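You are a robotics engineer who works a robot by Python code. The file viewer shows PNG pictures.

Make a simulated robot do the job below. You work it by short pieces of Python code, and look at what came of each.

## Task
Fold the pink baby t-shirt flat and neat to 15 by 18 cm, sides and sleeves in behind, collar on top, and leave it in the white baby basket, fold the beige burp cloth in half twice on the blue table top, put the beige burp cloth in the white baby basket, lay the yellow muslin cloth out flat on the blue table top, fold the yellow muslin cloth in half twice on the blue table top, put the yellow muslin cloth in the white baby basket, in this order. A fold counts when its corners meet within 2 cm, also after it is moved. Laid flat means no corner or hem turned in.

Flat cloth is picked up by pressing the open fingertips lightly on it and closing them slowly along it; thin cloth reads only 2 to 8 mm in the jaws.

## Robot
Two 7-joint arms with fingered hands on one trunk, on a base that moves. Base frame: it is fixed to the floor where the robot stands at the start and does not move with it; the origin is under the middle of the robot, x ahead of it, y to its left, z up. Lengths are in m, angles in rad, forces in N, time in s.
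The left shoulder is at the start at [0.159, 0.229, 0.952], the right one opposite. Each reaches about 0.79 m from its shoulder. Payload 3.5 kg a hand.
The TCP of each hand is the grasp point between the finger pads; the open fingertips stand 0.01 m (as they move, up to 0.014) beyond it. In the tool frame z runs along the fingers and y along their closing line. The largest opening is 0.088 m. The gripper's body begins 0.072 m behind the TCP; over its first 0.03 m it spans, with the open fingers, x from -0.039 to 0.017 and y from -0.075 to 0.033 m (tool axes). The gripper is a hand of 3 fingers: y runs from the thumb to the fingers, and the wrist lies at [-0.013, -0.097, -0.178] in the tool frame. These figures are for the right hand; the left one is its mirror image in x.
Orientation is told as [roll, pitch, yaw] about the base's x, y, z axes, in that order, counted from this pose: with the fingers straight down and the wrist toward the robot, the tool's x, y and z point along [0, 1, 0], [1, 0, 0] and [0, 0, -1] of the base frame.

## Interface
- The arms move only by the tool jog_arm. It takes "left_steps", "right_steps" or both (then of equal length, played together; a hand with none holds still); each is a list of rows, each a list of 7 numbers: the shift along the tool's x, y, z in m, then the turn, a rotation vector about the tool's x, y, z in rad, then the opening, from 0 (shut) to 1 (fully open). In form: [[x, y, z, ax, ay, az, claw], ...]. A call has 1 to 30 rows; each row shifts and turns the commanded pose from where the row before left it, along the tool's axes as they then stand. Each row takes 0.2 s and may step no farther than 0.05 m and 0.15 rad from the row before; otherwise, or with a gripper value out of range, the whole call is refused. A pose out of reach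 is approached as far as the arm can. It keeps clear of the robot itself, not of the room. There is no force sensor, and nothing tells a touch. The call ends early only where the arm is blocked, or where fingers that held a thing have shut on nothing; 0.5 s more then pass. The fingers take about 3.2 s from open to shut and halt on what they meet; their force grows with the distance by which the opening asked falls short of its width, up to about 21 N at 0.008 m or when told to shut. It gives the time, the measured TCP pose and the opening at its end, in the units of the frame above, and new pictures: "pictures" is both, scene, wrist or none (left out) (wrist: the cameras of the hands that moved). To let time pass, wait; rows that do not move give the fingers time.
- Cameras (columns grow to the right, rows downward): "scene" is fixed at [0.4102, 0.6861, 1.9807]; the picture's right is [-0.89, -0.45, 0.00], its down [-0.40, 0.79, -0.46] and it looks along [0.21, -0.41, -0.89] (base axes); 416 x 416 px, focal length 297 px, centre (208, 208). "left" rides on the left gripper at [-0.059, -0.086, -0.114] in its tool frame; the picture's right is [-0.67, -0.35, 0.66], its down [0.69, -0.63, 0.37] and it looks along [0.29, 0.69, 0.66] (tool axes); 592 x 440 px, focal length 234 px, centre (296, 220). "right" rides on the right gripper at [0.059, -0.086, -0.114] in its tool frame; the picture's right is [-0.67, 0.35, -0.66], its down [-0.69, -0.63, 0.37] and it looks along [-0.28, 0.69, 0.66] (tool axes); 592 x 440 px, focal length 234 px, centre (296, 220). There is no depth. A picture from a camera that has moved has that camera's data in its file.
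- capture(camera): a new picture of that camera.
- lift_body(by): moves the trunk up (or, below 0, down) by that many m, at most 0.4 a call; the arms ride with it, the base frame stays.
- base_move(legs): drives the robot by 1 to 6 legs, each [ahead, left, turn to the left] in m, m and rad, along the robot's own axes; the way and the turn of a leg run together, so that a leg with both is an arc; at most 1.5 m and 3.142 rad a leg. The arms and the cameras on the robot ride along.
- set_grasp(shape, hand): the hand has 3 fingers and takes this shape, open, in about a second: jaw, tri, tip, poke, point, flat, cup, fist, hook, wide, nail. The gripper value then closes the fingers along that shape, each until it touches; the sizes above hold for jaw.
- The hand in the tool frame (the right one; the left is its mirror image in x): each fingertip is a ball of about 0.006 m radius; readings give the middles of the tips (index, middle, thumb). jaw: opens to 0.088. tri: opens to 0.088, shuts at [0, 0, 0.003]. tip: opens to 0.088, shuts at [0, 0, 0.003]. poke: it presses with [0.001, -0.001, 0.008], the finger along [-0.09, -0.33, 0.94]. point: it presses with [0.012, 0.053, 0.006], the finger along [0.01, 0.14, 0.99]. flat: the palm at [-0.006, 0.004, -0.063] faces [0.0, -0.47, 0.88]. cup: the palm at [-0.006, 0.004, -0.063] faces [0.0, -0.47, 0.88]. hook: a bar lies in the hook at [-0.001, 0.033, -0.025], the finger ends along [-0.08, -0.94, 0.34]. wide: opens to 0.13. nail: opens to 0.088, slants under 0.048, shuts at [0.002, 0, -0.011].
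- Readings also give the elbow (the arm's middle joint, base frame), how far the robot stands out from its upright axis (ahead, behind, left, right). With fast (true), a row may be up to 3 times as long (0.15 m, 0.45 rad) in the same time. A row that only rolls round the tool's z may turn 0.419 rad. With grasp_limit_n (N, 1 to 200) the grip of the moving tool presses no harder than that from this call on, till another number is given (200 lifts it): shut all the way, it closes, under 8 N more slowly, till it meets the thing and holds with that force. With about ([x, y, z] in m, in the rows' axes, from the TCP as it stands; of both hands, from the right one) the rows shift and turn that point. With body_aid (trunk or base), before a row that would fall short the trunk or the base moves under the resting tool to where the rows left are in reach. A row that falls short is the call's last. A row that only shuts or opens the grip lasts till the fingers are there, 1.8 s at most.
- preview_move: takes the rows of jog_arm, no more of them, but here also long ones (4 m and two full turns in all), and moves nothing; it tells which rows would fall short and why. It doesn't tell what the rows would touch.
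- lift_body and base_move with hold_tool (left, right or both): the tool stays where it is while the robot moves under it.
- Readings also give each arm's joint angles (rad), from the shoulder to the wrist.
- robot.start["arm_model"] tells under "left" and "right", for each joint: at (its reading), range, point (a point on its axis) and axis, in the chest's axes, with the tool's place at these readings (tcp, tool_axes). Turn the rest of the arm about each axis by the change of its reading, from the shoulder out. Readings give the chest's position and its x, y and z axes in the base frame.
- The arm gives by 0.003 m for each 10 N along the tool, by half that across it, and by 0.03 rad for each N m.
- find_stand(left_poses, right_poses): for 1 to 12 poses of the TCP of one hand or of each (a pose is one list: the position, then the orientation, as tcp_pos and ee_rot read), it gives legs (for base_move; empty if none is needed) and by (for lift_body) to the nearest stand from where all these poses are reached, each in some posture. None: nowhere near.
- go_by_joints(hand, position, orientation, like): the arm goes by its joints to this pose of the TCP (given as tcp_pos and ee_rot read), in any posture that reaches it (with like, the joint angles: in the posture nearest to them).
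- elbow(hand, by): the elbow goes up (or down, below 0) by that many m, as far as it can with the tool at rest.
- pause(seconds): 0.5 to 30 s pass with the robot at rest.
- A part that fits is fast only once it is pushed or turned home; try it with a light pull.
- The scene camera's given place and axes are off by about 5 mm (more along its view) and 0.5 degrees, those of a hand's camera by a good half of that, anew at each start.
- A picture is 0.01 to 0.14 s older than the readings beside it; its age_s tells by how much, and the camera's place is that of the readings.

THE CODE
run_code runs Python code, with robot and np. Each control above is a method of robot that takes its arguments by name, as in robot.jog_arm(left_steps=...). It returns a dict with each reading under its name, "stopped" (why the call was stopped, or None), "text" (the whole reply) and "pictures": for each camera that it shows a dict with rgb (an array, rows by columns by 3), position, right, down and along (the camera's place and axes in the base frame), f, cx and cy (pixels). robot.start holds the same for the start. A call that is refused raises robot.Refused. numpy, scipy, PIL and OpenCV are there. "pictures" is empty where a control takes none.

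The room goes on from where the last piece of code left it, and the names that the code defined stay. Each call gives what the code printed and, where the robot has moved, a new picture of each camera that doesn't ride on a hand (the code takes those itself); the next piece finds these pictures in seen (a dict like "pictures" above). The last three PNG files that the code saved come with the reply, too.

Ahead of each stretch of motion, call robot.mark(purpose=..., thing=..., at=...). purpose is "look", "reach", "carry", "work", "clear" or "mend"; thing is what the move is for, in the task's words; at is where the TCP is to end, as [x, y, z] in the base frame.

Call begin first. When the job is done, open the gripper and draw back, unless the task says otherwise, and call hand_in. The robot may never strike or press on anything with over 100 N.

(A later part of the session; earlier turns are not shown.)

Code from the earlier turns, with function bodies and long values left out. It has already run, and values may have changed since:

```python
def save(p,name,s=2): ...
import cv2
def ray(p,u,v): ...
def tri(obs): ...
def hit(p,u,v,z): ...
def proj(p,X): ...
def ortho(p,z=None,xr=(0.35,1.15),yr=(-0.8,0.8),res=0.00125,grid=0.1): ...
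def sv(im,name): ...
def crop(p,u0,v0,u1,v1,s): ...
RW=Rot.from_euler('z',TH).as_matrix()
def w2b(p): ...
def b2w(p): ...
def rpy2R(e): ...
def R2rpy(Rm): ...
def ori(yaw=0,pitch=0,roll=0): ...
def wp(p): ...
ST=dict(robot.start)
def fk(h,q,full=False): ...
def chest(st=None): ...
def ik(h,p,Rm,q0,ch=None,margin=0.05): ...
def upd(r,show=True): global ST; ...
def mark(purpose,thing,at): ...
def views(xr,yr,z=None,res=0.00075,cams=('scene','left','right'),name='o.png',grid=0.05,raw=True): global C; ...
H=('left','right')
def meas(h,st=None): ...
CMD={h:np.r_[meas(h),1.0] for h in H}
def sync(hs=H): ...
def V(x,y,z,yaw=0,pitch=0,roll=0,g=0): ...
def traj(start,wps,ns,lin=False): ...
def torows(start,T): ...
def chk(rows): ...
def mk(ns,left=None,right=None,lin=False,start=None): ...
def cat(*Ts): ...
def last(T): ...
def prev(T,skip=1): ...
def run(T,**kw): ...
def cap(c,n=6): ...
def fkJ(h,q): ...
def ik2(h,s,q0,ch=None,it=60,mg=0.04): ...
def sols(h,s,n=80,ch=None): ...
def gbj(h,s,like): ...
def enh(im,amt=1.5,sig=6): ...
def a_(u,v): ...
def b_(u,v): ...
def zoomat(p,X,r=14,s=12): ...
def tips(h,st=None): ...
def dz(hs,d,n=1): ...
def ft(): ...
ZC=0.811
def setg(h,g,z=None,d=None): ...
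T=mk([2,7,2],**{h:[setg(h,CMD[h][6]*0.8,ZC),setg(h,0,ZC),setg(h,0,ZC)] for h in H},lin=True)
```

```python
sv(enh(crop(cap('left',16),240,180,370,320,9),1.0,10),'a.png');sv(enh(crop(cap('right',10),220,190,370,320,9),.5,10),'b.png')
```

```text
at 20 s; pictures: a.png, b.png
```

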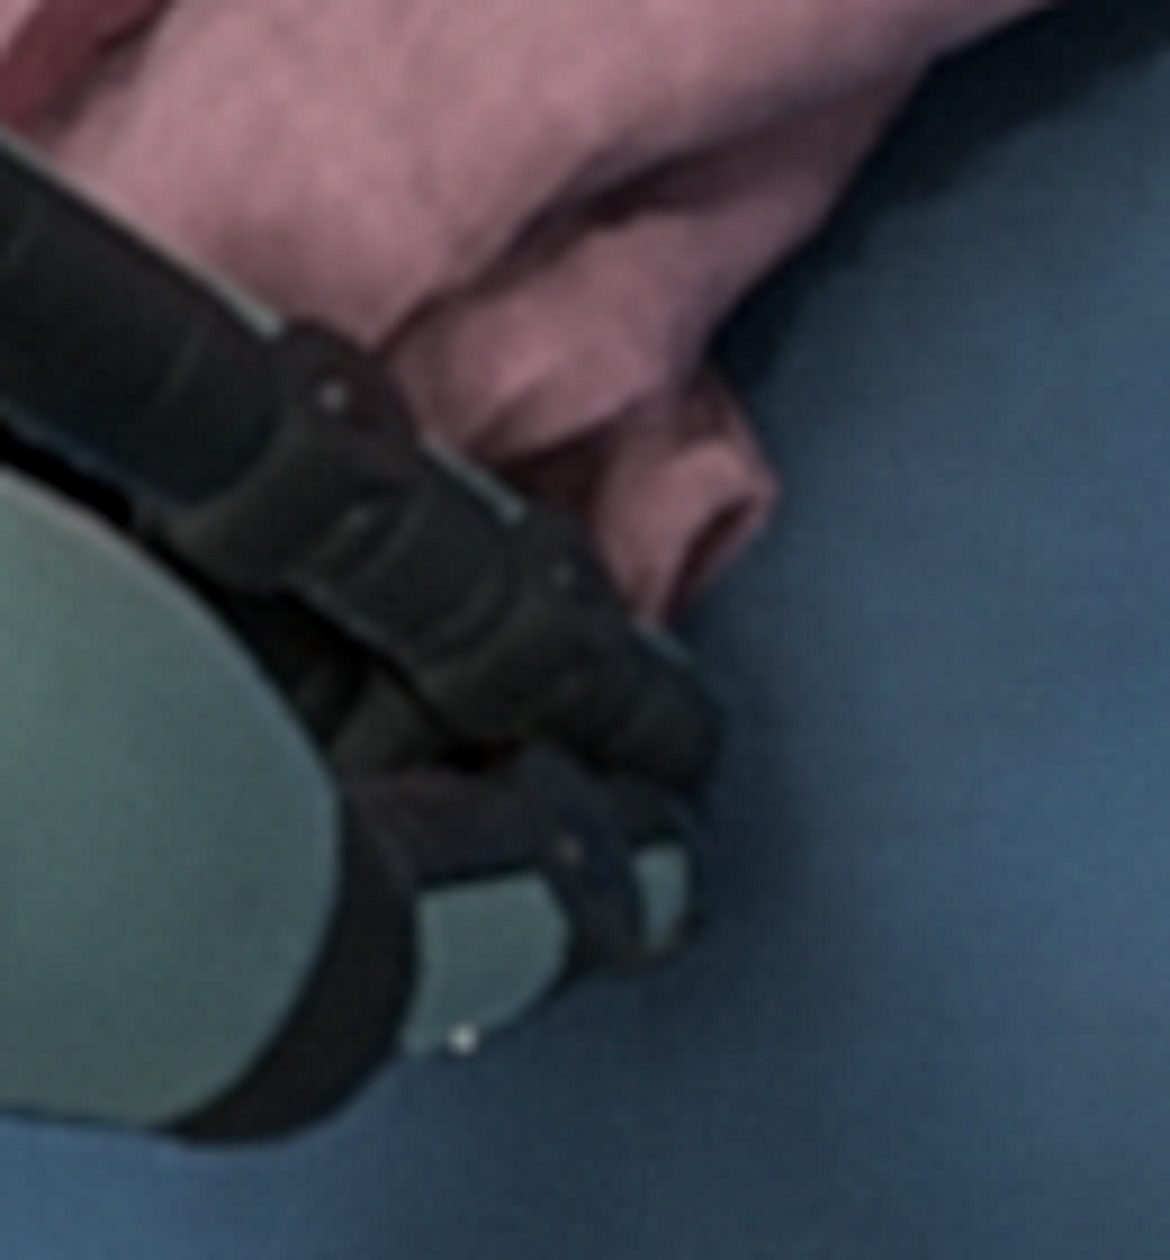

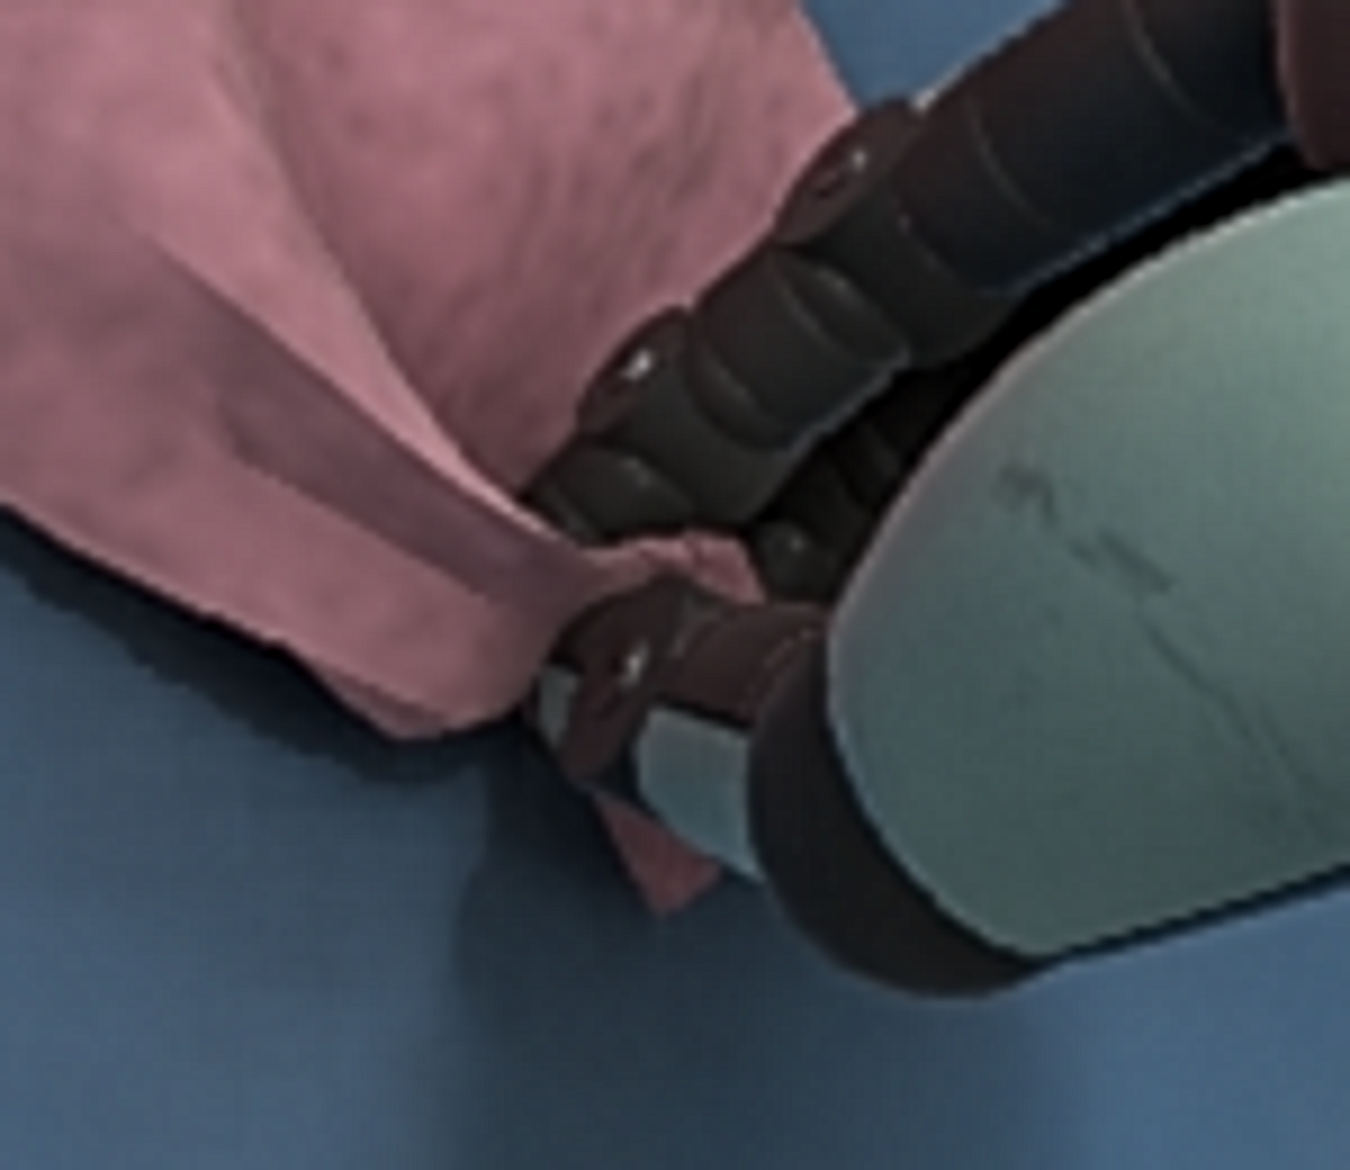

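```python
CMD['left'][:3]+=np.array([-0.0003,-0.0004,0.0012])
mark('mend','pink baby t-shirt',[0.655,-0.075,0.81])
T=mk([2,5,2,2],left=[V(0.643,-0.076,0.822,-20,0,0,0.1),V(0.648,-0.072,0.824,-20,0,0,0.42),V(0.655,-0.074,0.818,-20,0,0,0.42),V(0.656,-0.074,0.8092,-20,0,0,0.42)])
run(T);ft()
sv(enh(crop(cap('left',10),240,180,370,340,6),1.0,10),'a.png')
T=mk([8,1],left=[setg('left',0),setg('left',0)],lin=True)
run(T);ft()
sv(enh(crop(cap('left',10),240,180,370,340,6),1.0,10),'b.png')
```

```text
t=23.0 stopped: None
  left [ 0.6556 -0.0739  0.8111] [ -0.2  -0.1 -19.7] w 0.0363 q [1.902, 0.941, -1.126, 2.091, 1.621, -1.749, 1.785]
  right [ 0.7999 -0.1882  0.8117] [ 0.  0. 85.] w 0.0042 q [1.937, 0.836, -1.176, 1.021, 2.501, -1.52, -0.468]
   err left [-0.4  0.1  1.9  0.3 -0.1 -0.2]
   left [-0.0053  0.0235  0.0039  0.0087  0.0237  0.0033  0.0005 -0.0244  0.002 ] tipz [0.8073 0.8078 0.809 ]
   right [ 0.0038  0.0055  0.0028 -0.0097  0.008   0.003  -0.0027 -0.0005  0.0007] tipz [0.8089 0.8087 0.811 ]
t=26.7 stopped: None
  left [ 0.6554 -0.0744  0.8103] [ -0.2   0.  -19.8] w 0.0061 q [1.902, 0.939, -1.126, 2.091, 1.621, -1.749, 1.785]
  right [ 0.8    -0.1883  0.8117] [ 0.  0. 85.] w 0.0042 q [1.937, 0.836, -1.176, 1.021, 2.501, -1.52, -0.466]
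   err left [-0.6 -0.4  1.1  0.2  0.  -0.2]
   left [-0.0021  0.0074  0.0021  0.0093  0.007   0.0008  0.0023 -0.0015  0.0001] tipz [0.8082 0.8095 0.8102]
   right [ 0.0038  0.0055  0.0028 -0.0097  0.008   0.003  -0.0027 -0.0005  0.0007] tipz [0.8089 0.8087 0.811 ]
at 27 s; pictures: scene, a.png, b.png
```

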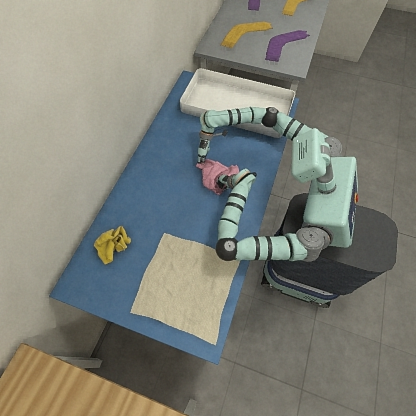

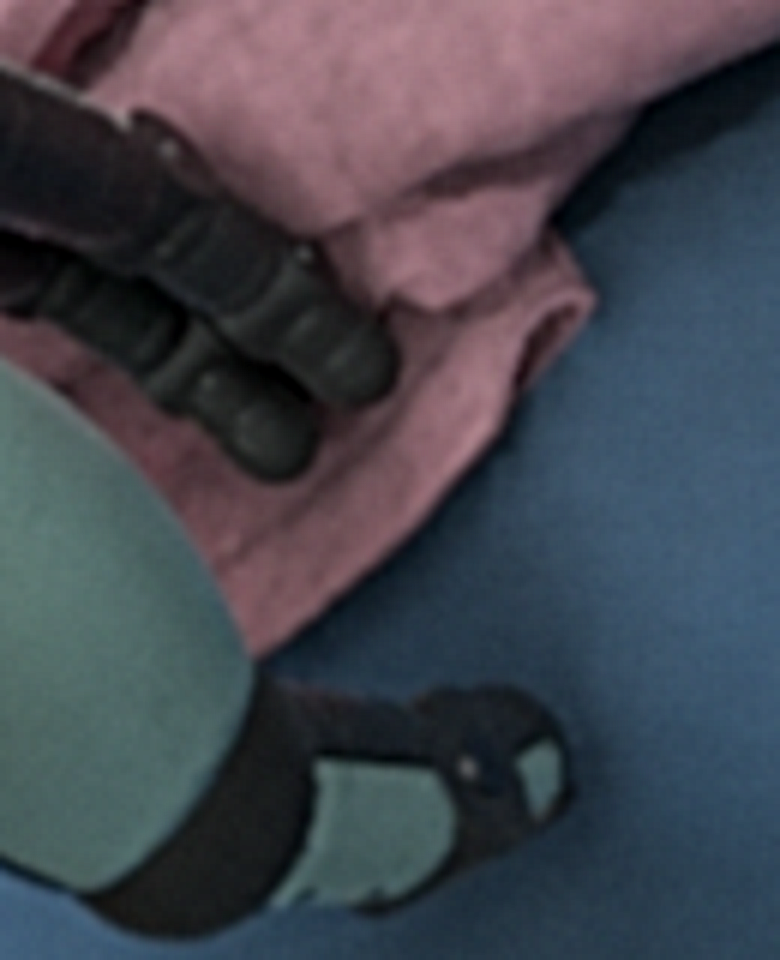

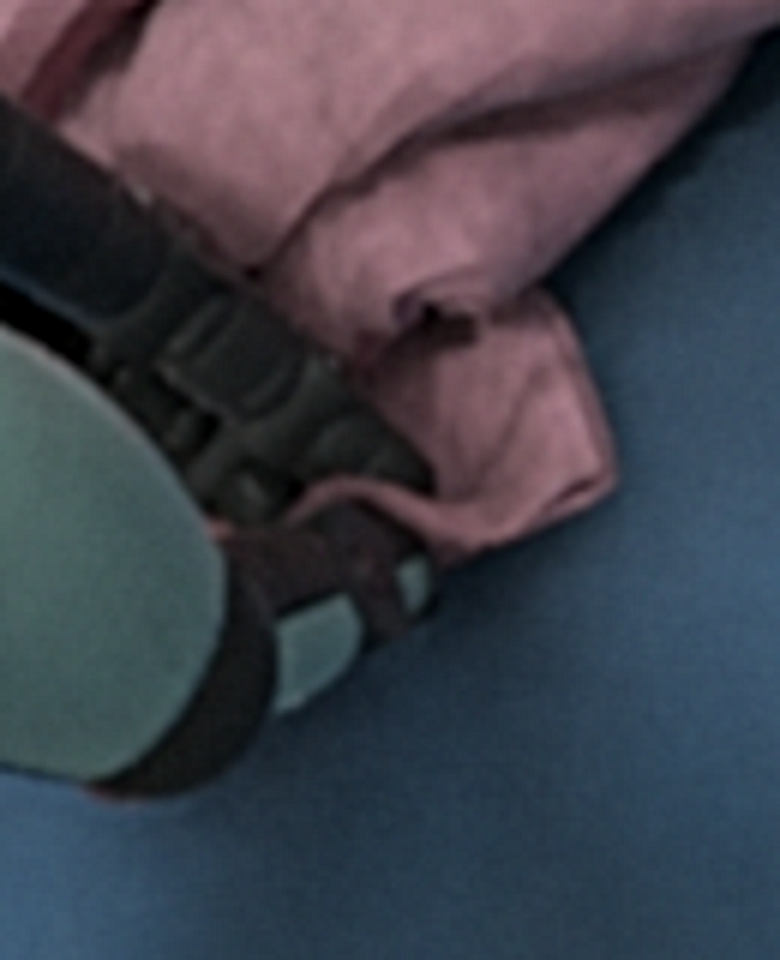

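```python
T=mk([4,6,10],left=[V(0.652,-0.068,0.85,-22),V(0.655,-0.025,0.97,-45),V(0.70,0.03,1.19,-70)],right=[V(0.80,-0.19,0.85,82),V(0.765,-0.225,0.97,55),V(0.70,-0.235,1.19,25)])
prev(T)
mark('work','pink baby t-shirt',[0.70,-0.235,1.19])
run(T)
def raw(name='raw.png',s=1.6,n=4):
    global C
    C={c:cap(c,n) for c in ('scene','left','right')}
    sv(cv2.resize(np.hstack([C['left']['rgb'],C['right']['rgb']]),None,fx=s,fy=s,interpolation=cv2.INTER_CUBIC),name)
def scn(X,r=70,s=7,name='s.png'):
    u,v=proj(C['scene'],np.array(X)).astype(int);sv(crop(C['scene'],max(0,u-r),max(0,v-r),min(416,u+r),min(416,v+r),s),name)
raw();scn([0.7,-0.1,1.0])
```

```text
left n 20 max step (np.float64(0.031), np.float64(0.085))
right n 20 max step (np.float64(0.031), np.float64(0.098))
every row is in reach
left fingertips at the last pose, as now bent (base frame): [[0.692, 0.109, 1.188], [0.702, 0.114, 1.189], [0.692, 0.119, 1.19]]
right fingertips at the last pose, as now bent (base frame): [[0.727, -0.141, 1.188], [0.736, -0.151, 1.187], [0.724, -0.15, 1.19]]
t=32.6 stopped: None
  left [0.7    0.0302 1.1912] [  0.2   0.  -69.8] w 0.0029 q [2.728, 0.665, -0.899, 0.227, 2.833, -2.627, 0.401]
  right [ 0.7002 -0.2351  1.1903] [-0.1  0.  25.3] w 0.0025 q [2.716, 0.941, -1.185, 0.932, 2.503, -2.201, 1.052]
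   err left [0.  0.2 1.2 0.2 0.  0.2]
   err right [ 0.2 -0.1  0.3  0.3  0.  -0.1]
at 34 s; pictures: scene, raw.png, s.png
```

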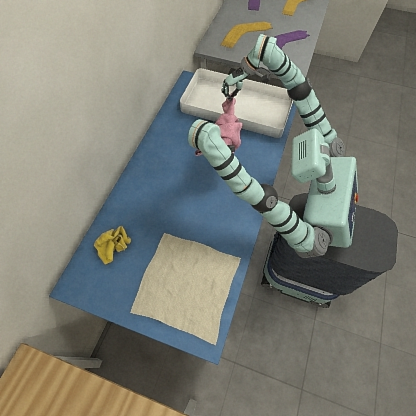

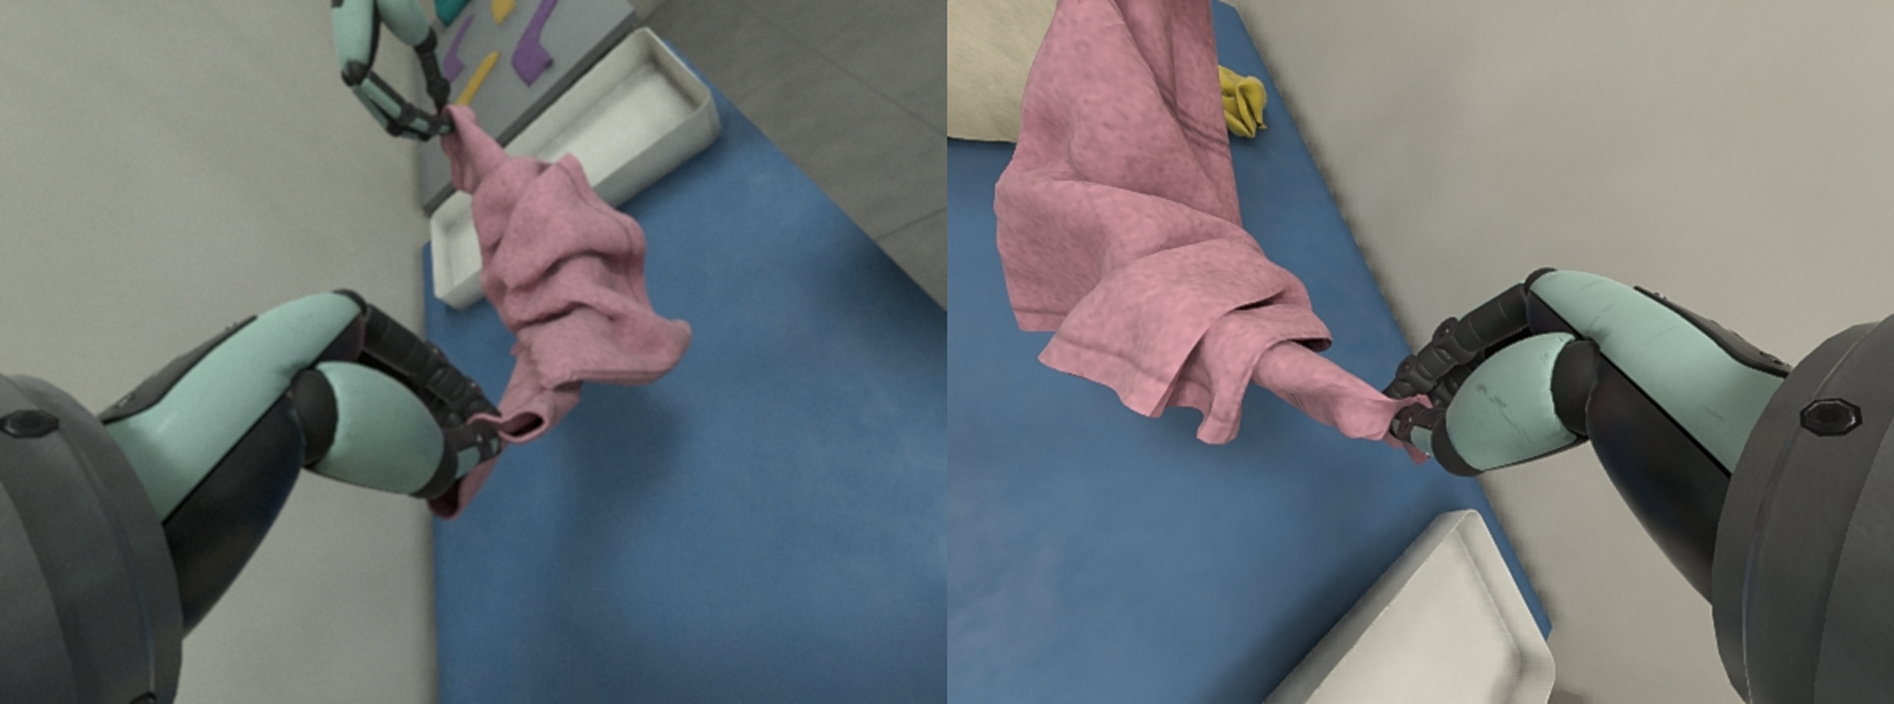

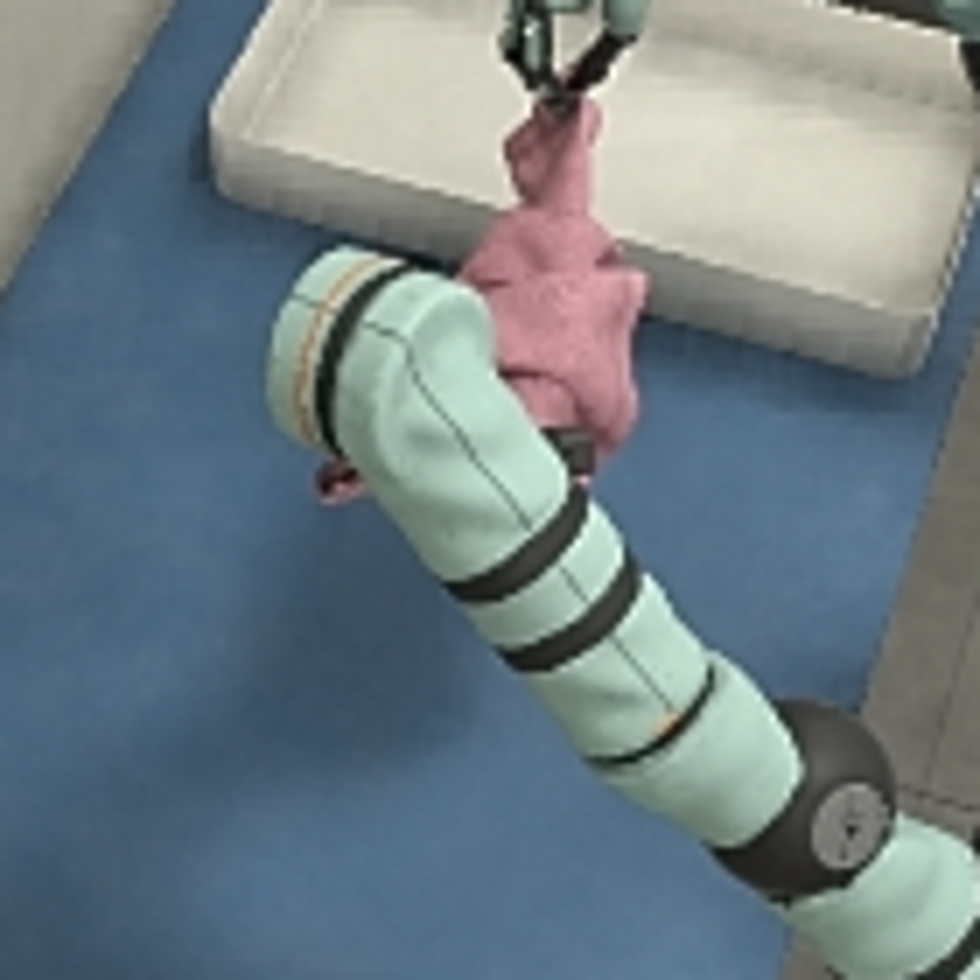

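```python
Cl,Cr=cap('left',12),cap('right',8)
sv(enh(crop(Cr,0,0,330,320,4),1.0,10),'a.png');sv(enh(crop(Cl,240,40,460,340,5),1.5,10),'b.png')
print(Cl['position'],Cr['position'])
```

```text
[0.6151 0.089  1.3054] [ 0.5979 -0.2178  1.305 ]
at 34 s; pictures: a.png, b.png
```

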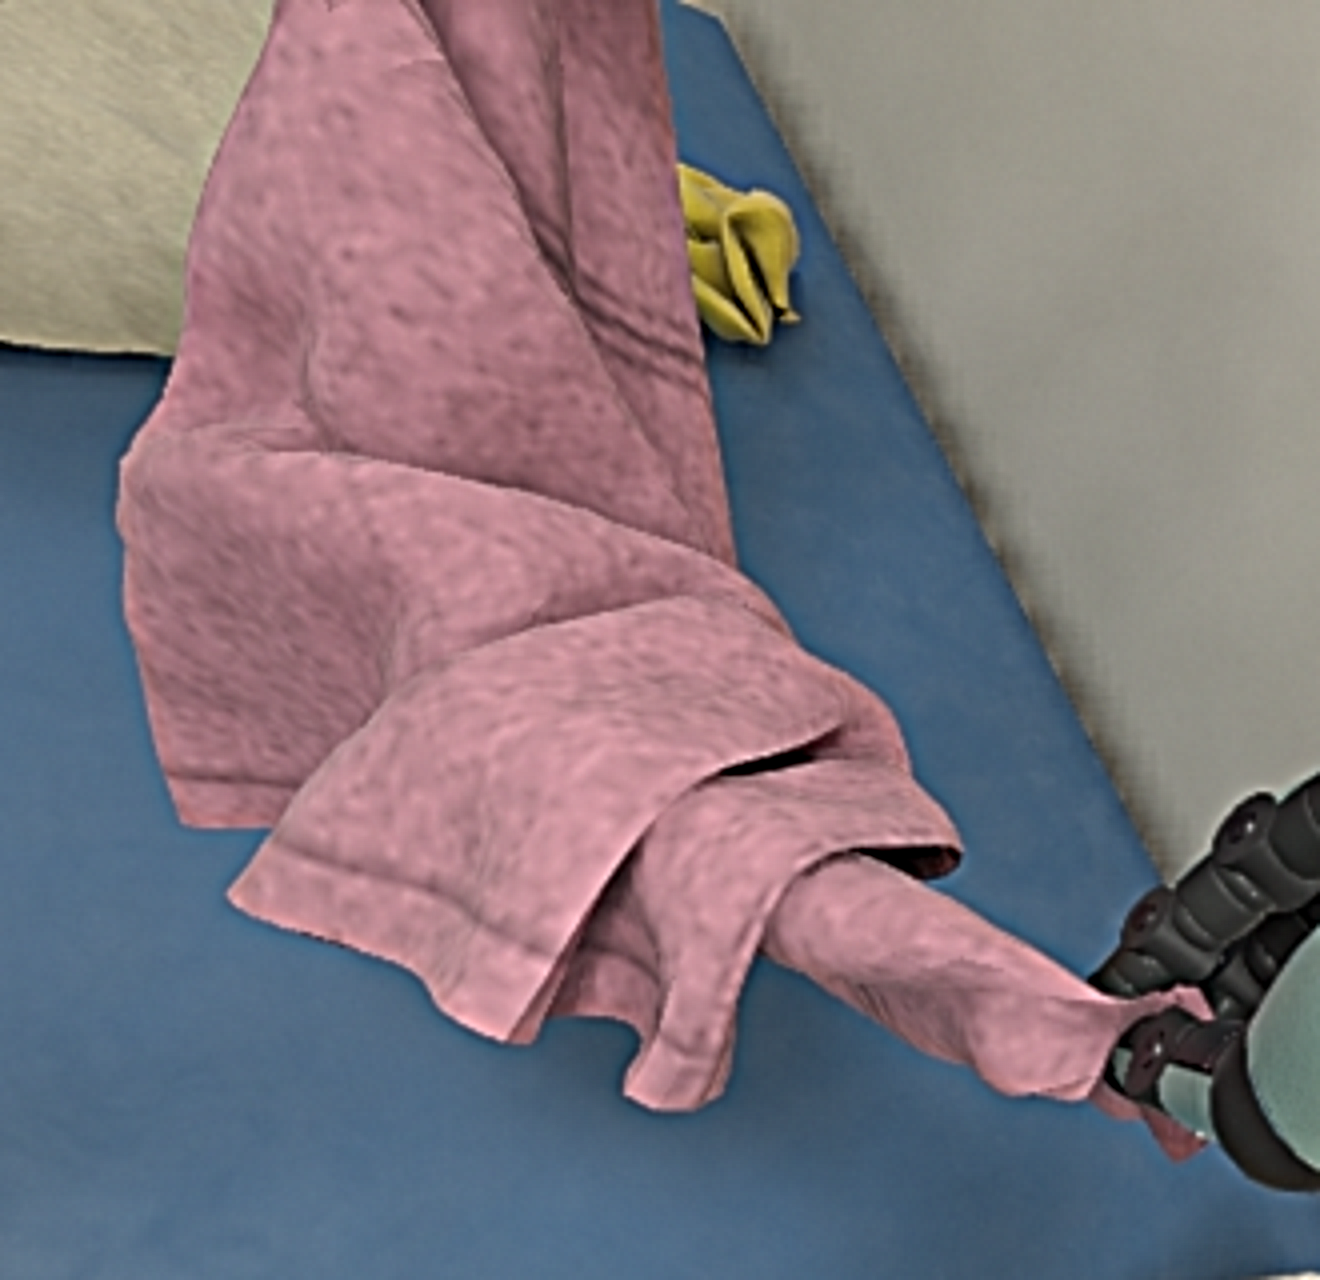

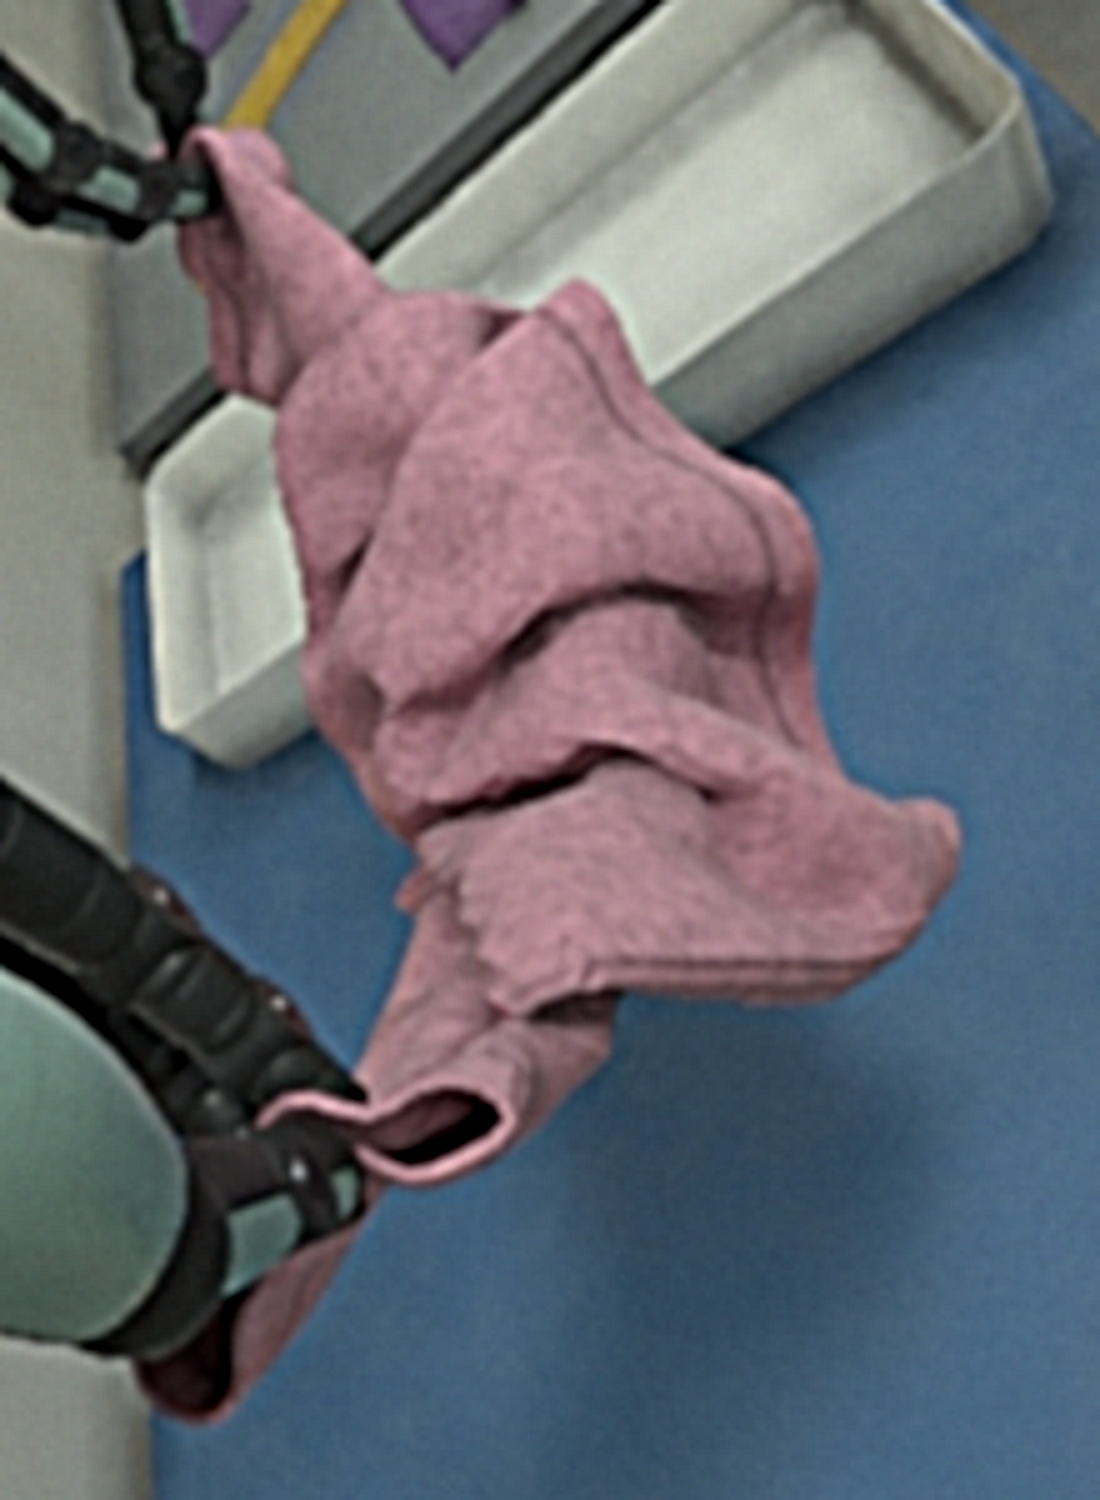

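```python
T=mk([6],left=[V(0.70,0.05,1.16,-65,-25)],right=[V(0.70,-0.255,1.16,25,-15)])
prev(T)
mark('work','pink baby t-shirt',[0.70,-0.255,1.16])
run(T)
raw();scn([0.7,-0.1,1.0])
```

```text
left n 6 max step (np.float64(0.009), np.float64(0.107))
right n 6 max step (np.float64(0.009), np.float64(0.063))
every row is in reach
left fingertips at the last pose, as now bent (base frame): [[0.689, 0.129, 1.161], [0.7, 0.135, 1.16], [0.689, 0.139, 1.159]]
right fingertips at the last pose, as now bent (base frame): [[0.727, -0.158, 1.159], [0.738, -0.17, 1.159], [0.727, -0.169, 1.16]]
t=35.5 stopped: None
  left [0.6987 0.0506 1.1603] [  0.3 -25.1 -65. ] w 0.0023 q [2.138, 1.094, -0.461, 1.248, 2.473, -1.854, 0.38]
  right [ 0.7    -0.255   1.1605] [  0.2 -15.   24.9] w 0.0025 q [2.519, 1.227, -1.037, 1.447, 2.211, -1.815, 1.042]
   err left [-1.3  0.6  0.3  0.  -0.1  0.3]
   err right [-0.  -0.   0.5 -0.1 -0.   0.2]
at 36 s; pictures: scene, raw.png, s.png
```

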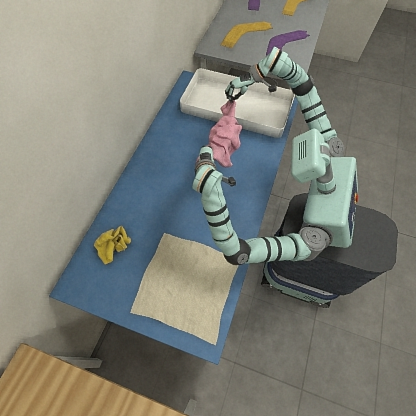

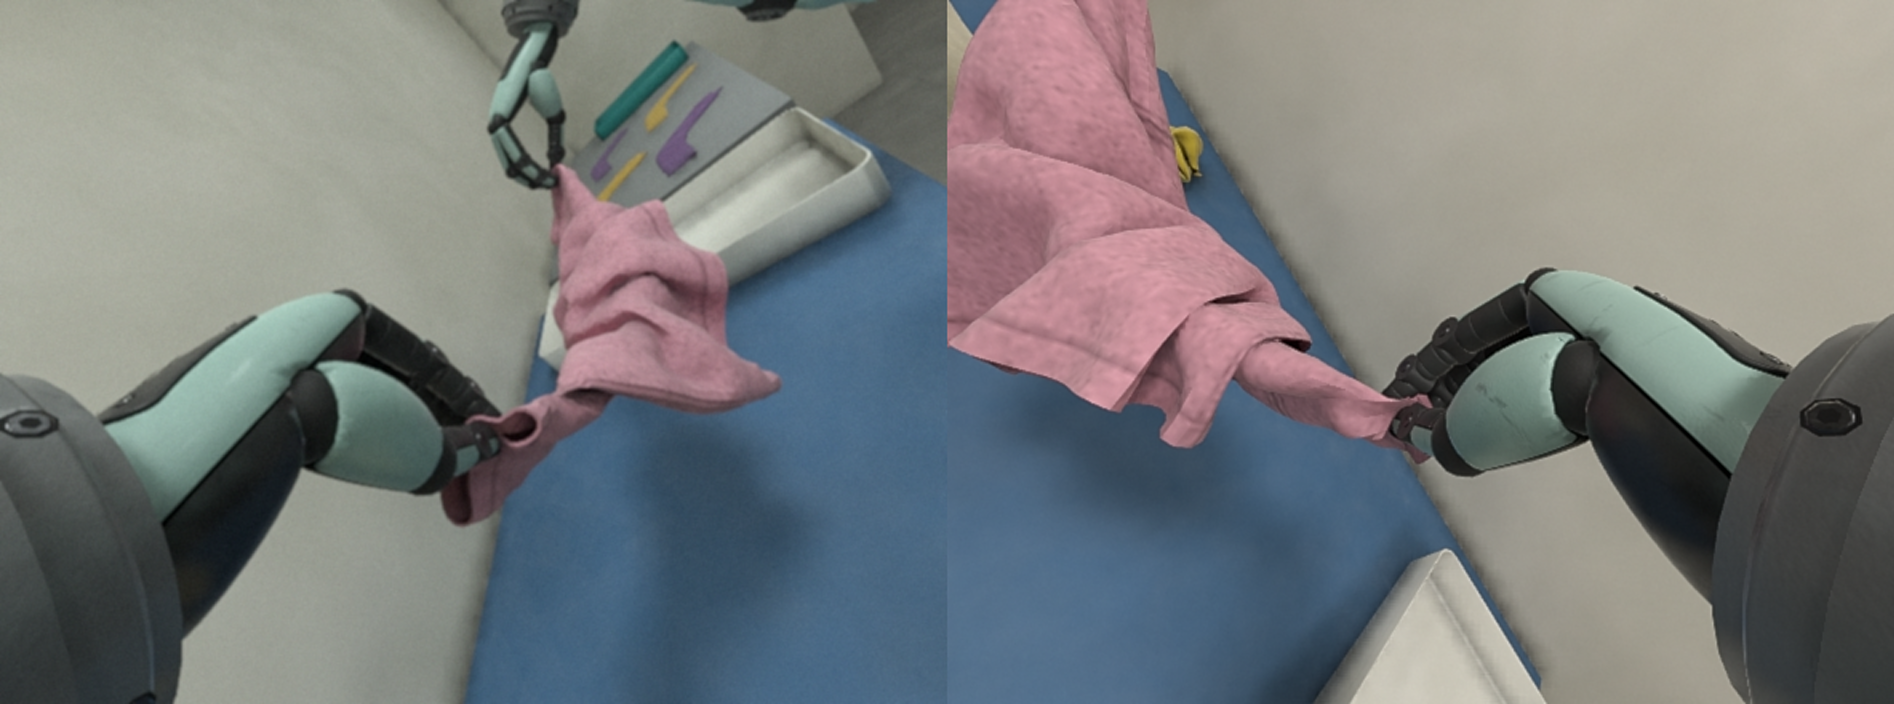

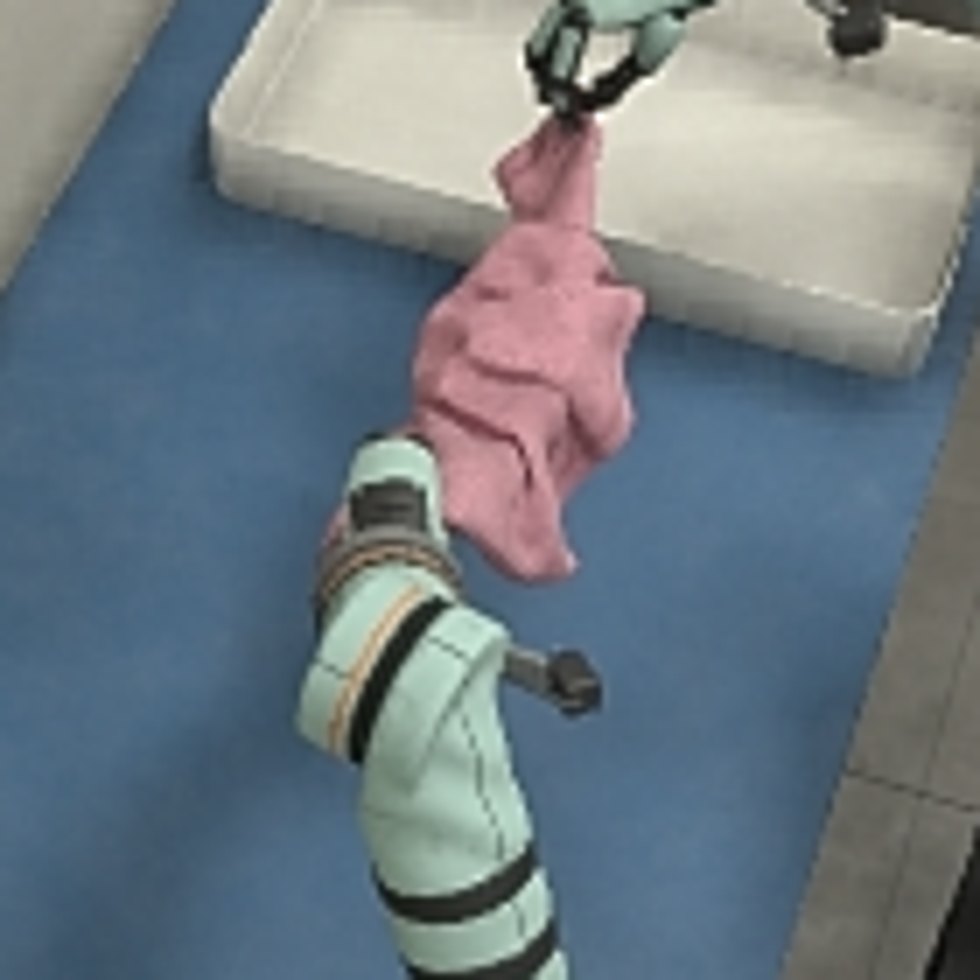

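```python
def both(x,z,yl=0.058,yr=-0.262): return V(x,yl,z,-65,-25),V(x,yr,z,25,-15)
seq=[(0.62,1.03),(0.69,1.11),(0.77,1.22),(0.68,1.11),(0.62,1.07),(0.62,1.07),(0.66,1.15)]
T=mk([3,1,1,1,1,1,3],left=[both(*s)[0] for s in seq],right=[both(*s)[1] for s in seq],lin=True)
r=prev(T)
if 'every row' in r['text']:
    mark('work','pink baby t-shirt',T['right'][-1,:3])
    run(T,fast=True)
    raw();scn([0.7,-0.1,1.0])
```

```text
left n 11 max step (np.float64(0.142), np.float64(0.0))
right n 11 max step (np.float64(0.142), np.float64(0.0))
left hand would fall short: row 5 (row 5: the arm is stretched; short by 0.014 m and 0.0 rad; another posture of the arm reaches the last pose; with body_aid the robot looks for a place from which the rows are in reach)
left fingertips at the last pose, as now bent (base frame): [[0.649, 0.132, 1.151], [0.66, 0.137, 1.151], [0.649, 0.141, 1.148]]
right fingertips at the last pose, as now bent (base frame): [[0.688, -0.17, 1.15], [0.699, -0.182, 1.149], [0.688, -0.18, 1.15]]
at 36 s; pictures: scene
```

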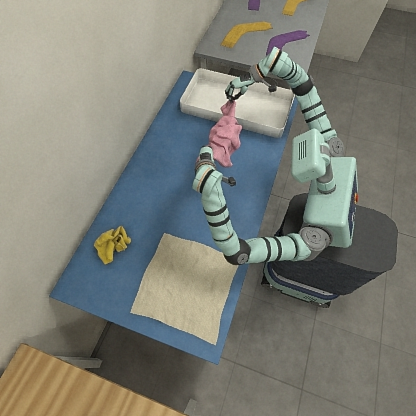

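```python
seq=[(0.58,1.01),(0.645,1.075),(0.73,1.185),(0.64,1.075),(0.59,1.05),(0.59,1.05),(0.66,1.15)]
T=mk([4,1,1,1,1,1,3],left=[both(*s)[0] for s in seq],right=[both(*s)[1] for s in seq],lin=True)
r=prev(T)
if 'every row' in r['text']:
    mark('work','pink baby t-shirt',T['right'][-1,:3])
    run(T,fast=True)
    raw();scn([0.7,-0.1,1.0])
```

```text
left n 12 max step (np.float64(0.142), np.float64(0.0))
right n 12 max step (np.float64(0.142), np.float64(0.0))
every row is in reach
left fingertips at the last pose, as now bent (base frame): [[0.649, 0.132, 1.15], [0.66, 0.137, 1.15], [0.649, 0.141, 1.148]]
right fingertips at the last pose, as now bent (base frame): [[0.688, -0.17, 1.149], [0.699, -0.182, 1.149], [0.688, -0.181, 1.15]]
t=40.1 stopped: None
  left [0.6597 0.0589 1.1494] [  0. -25. -65.] w 0.0013 q [2.061, 1.213, -0.436, 1.45, 2.531, -1.791, 0.449]
  right [ 0.6601 -0.2617  1.1494] [  0.2 -14.9  24.9] w 0.0025 q [2.508, 1.328, -1.004, 1.63, 2.267, -1.843, 1.15]
   err left [-0.3  0.9 -0.6  0.   0.   0. ]
   err right [ 0.1  0.3 -0.6 -0.1  0.1  0.2]
at 42 s; pictures: scene, raw.png, s.png
```

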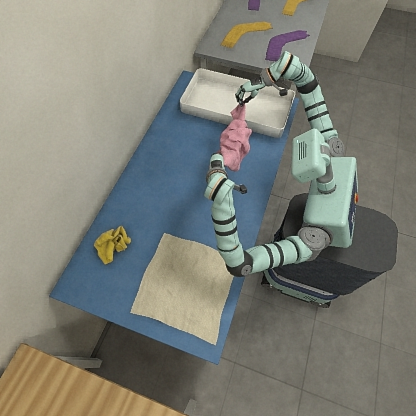

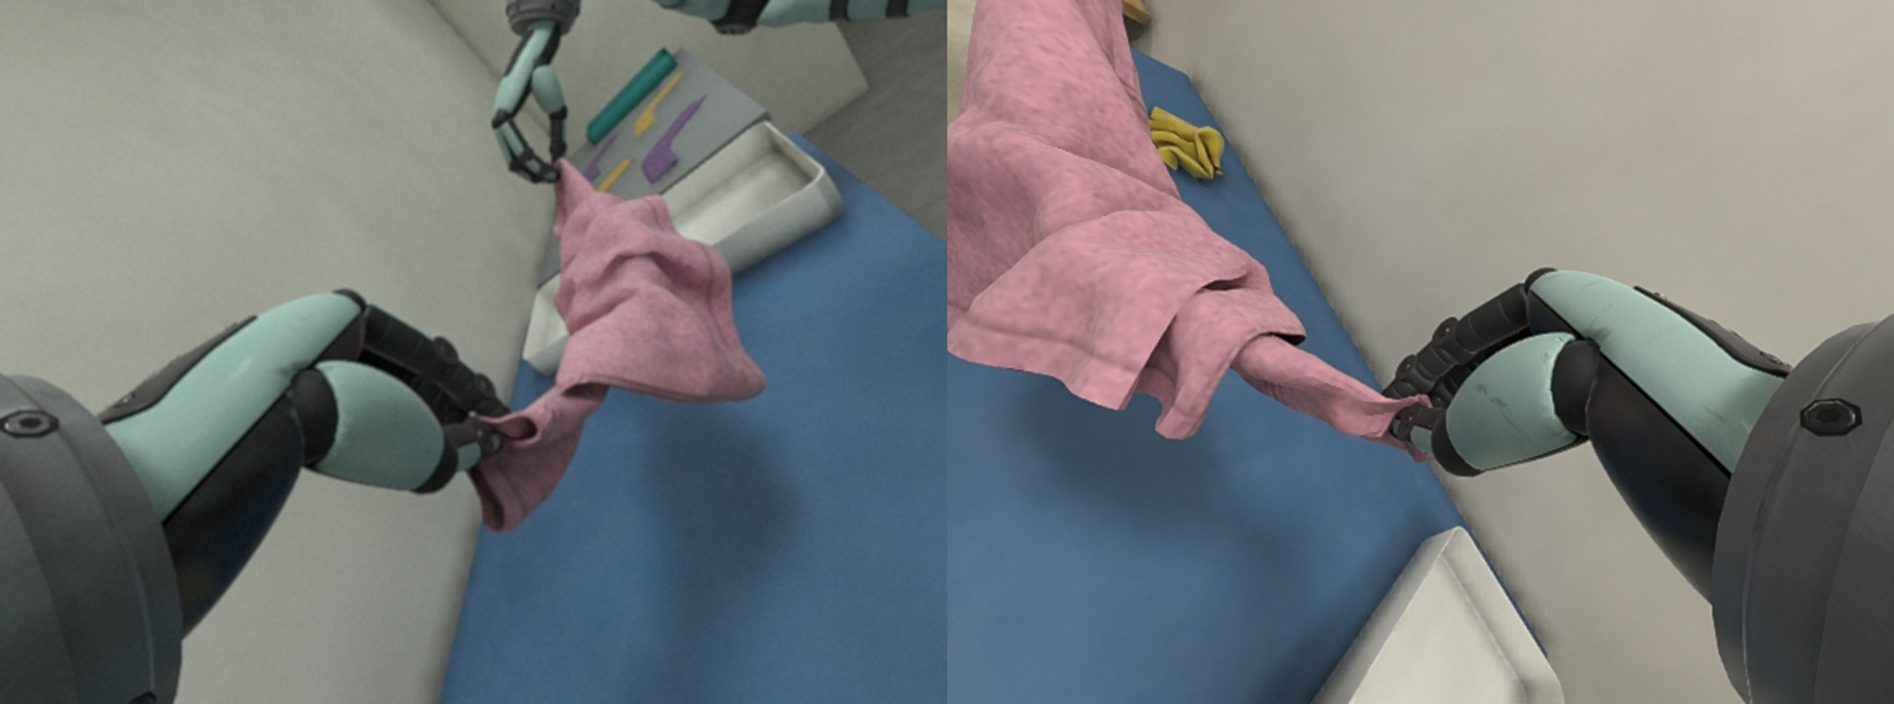

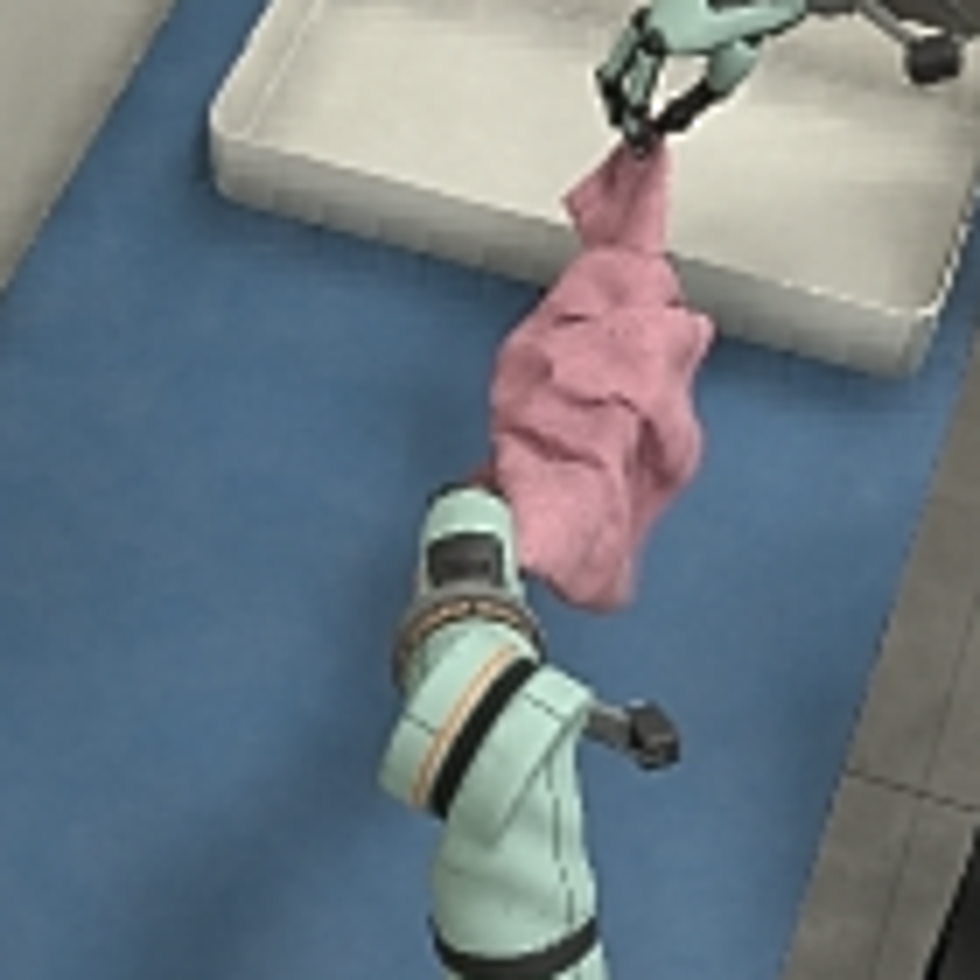

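```python
T=mk([8,6],left=[V(0.66,0.055,0.93,-65,-15),V(0.69,0.055,0.826,-65,-10)],right=[V(0.66,-0.26,0.93,25,-8),V(0.69,-0.26,0.824,25,0)])
T=cat(T,mk([4,2,5],left=[V(0.69,0.057,0.826,-65,-10,0,0.3),V(0.688,0.07,0.85,-65,-10,0,0.42),V(0.62,0.085,0.95,-45,0,0,0.5)],right=[V(0.69,-0.262,0.824,25,0,0,0.3),V(0.688,-0.275,0.85,25,0,0,0.42),V(0.62,-0.27,0.95,40,0,0,0.5)],start=last(T)))
r=prev(T)
if 'every row' in r['text']:
    mark('work','pink baby t-shirt',[0.69,-0.26,0.824])
    run({h:T[h][:14] for h in T})
    mark('reach','pink baby t-shirt',T['right'][-1,:3])
    run({h:T[h][14:] for h in T})
    views((0.5,0.9),(-0.33,0.12),z=0.815,res=0.0007)
```

```text
left n 25 max step (np.float64(0.037), np.float64(0.116))
right n 25 max step (np.float64(0.037), np.float64(0.077))
every row is in reach
left fingertips at the last pose, as now bent (base frame): [[0.602, 0.153, 0.948], [0.615, 0.163, 0.948], [0.605, 0.163, 0.949]]
right fingertips at the last pose, as now bent (base frame): [[0.647, -0.183, 0.948], [0.661, -0.192, 0.947], [0.65, -0.193, 0.95]]
t=44.8 stopped: None
  left [0.6891 0.0556 0.8264] [  0.  -10.1 -65.1] w 0.0013 q [1.271, 1.157, -0.389, 1.89, 2.07, -1.452, 0.175]
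  right [ 0.6895 -0.2598  0.8244] [ 0.2 -0.1 24.9] w 0.0025 q [1.901, 1.403, -1.203, 2.086, 1.705, -1.302, 1.166]
   err left [-0.9  0.6  0.4 -0.1 -0.1  0. ]
   err right [-0.5  0.2  0.4 -0.1 -0.1  0.2]
t=48.7 stopped: None
  left [0.6199 0.0861 0.9498] [  0.2   0.  -44.8] w 0.0428 q [1.723, 1.47, -0.548, 2.054, 2.323, -1.73, 0.86]
  right [ 0.6201 -0.2702  0.9502] [-0.2 -0.1 40.2] w 0.0424 q [2.114, 1.559, -1.03, 2.098, 2.258, -1.503, 0.876]
   err left [-0.1  1.1 -0.2  0.2  0.   0.2]
   err right [ 0.1 -0.2  0.2  0.2 -0.1 -0.2]
at 49 s; pictures: scene, o.png, raw.png
```

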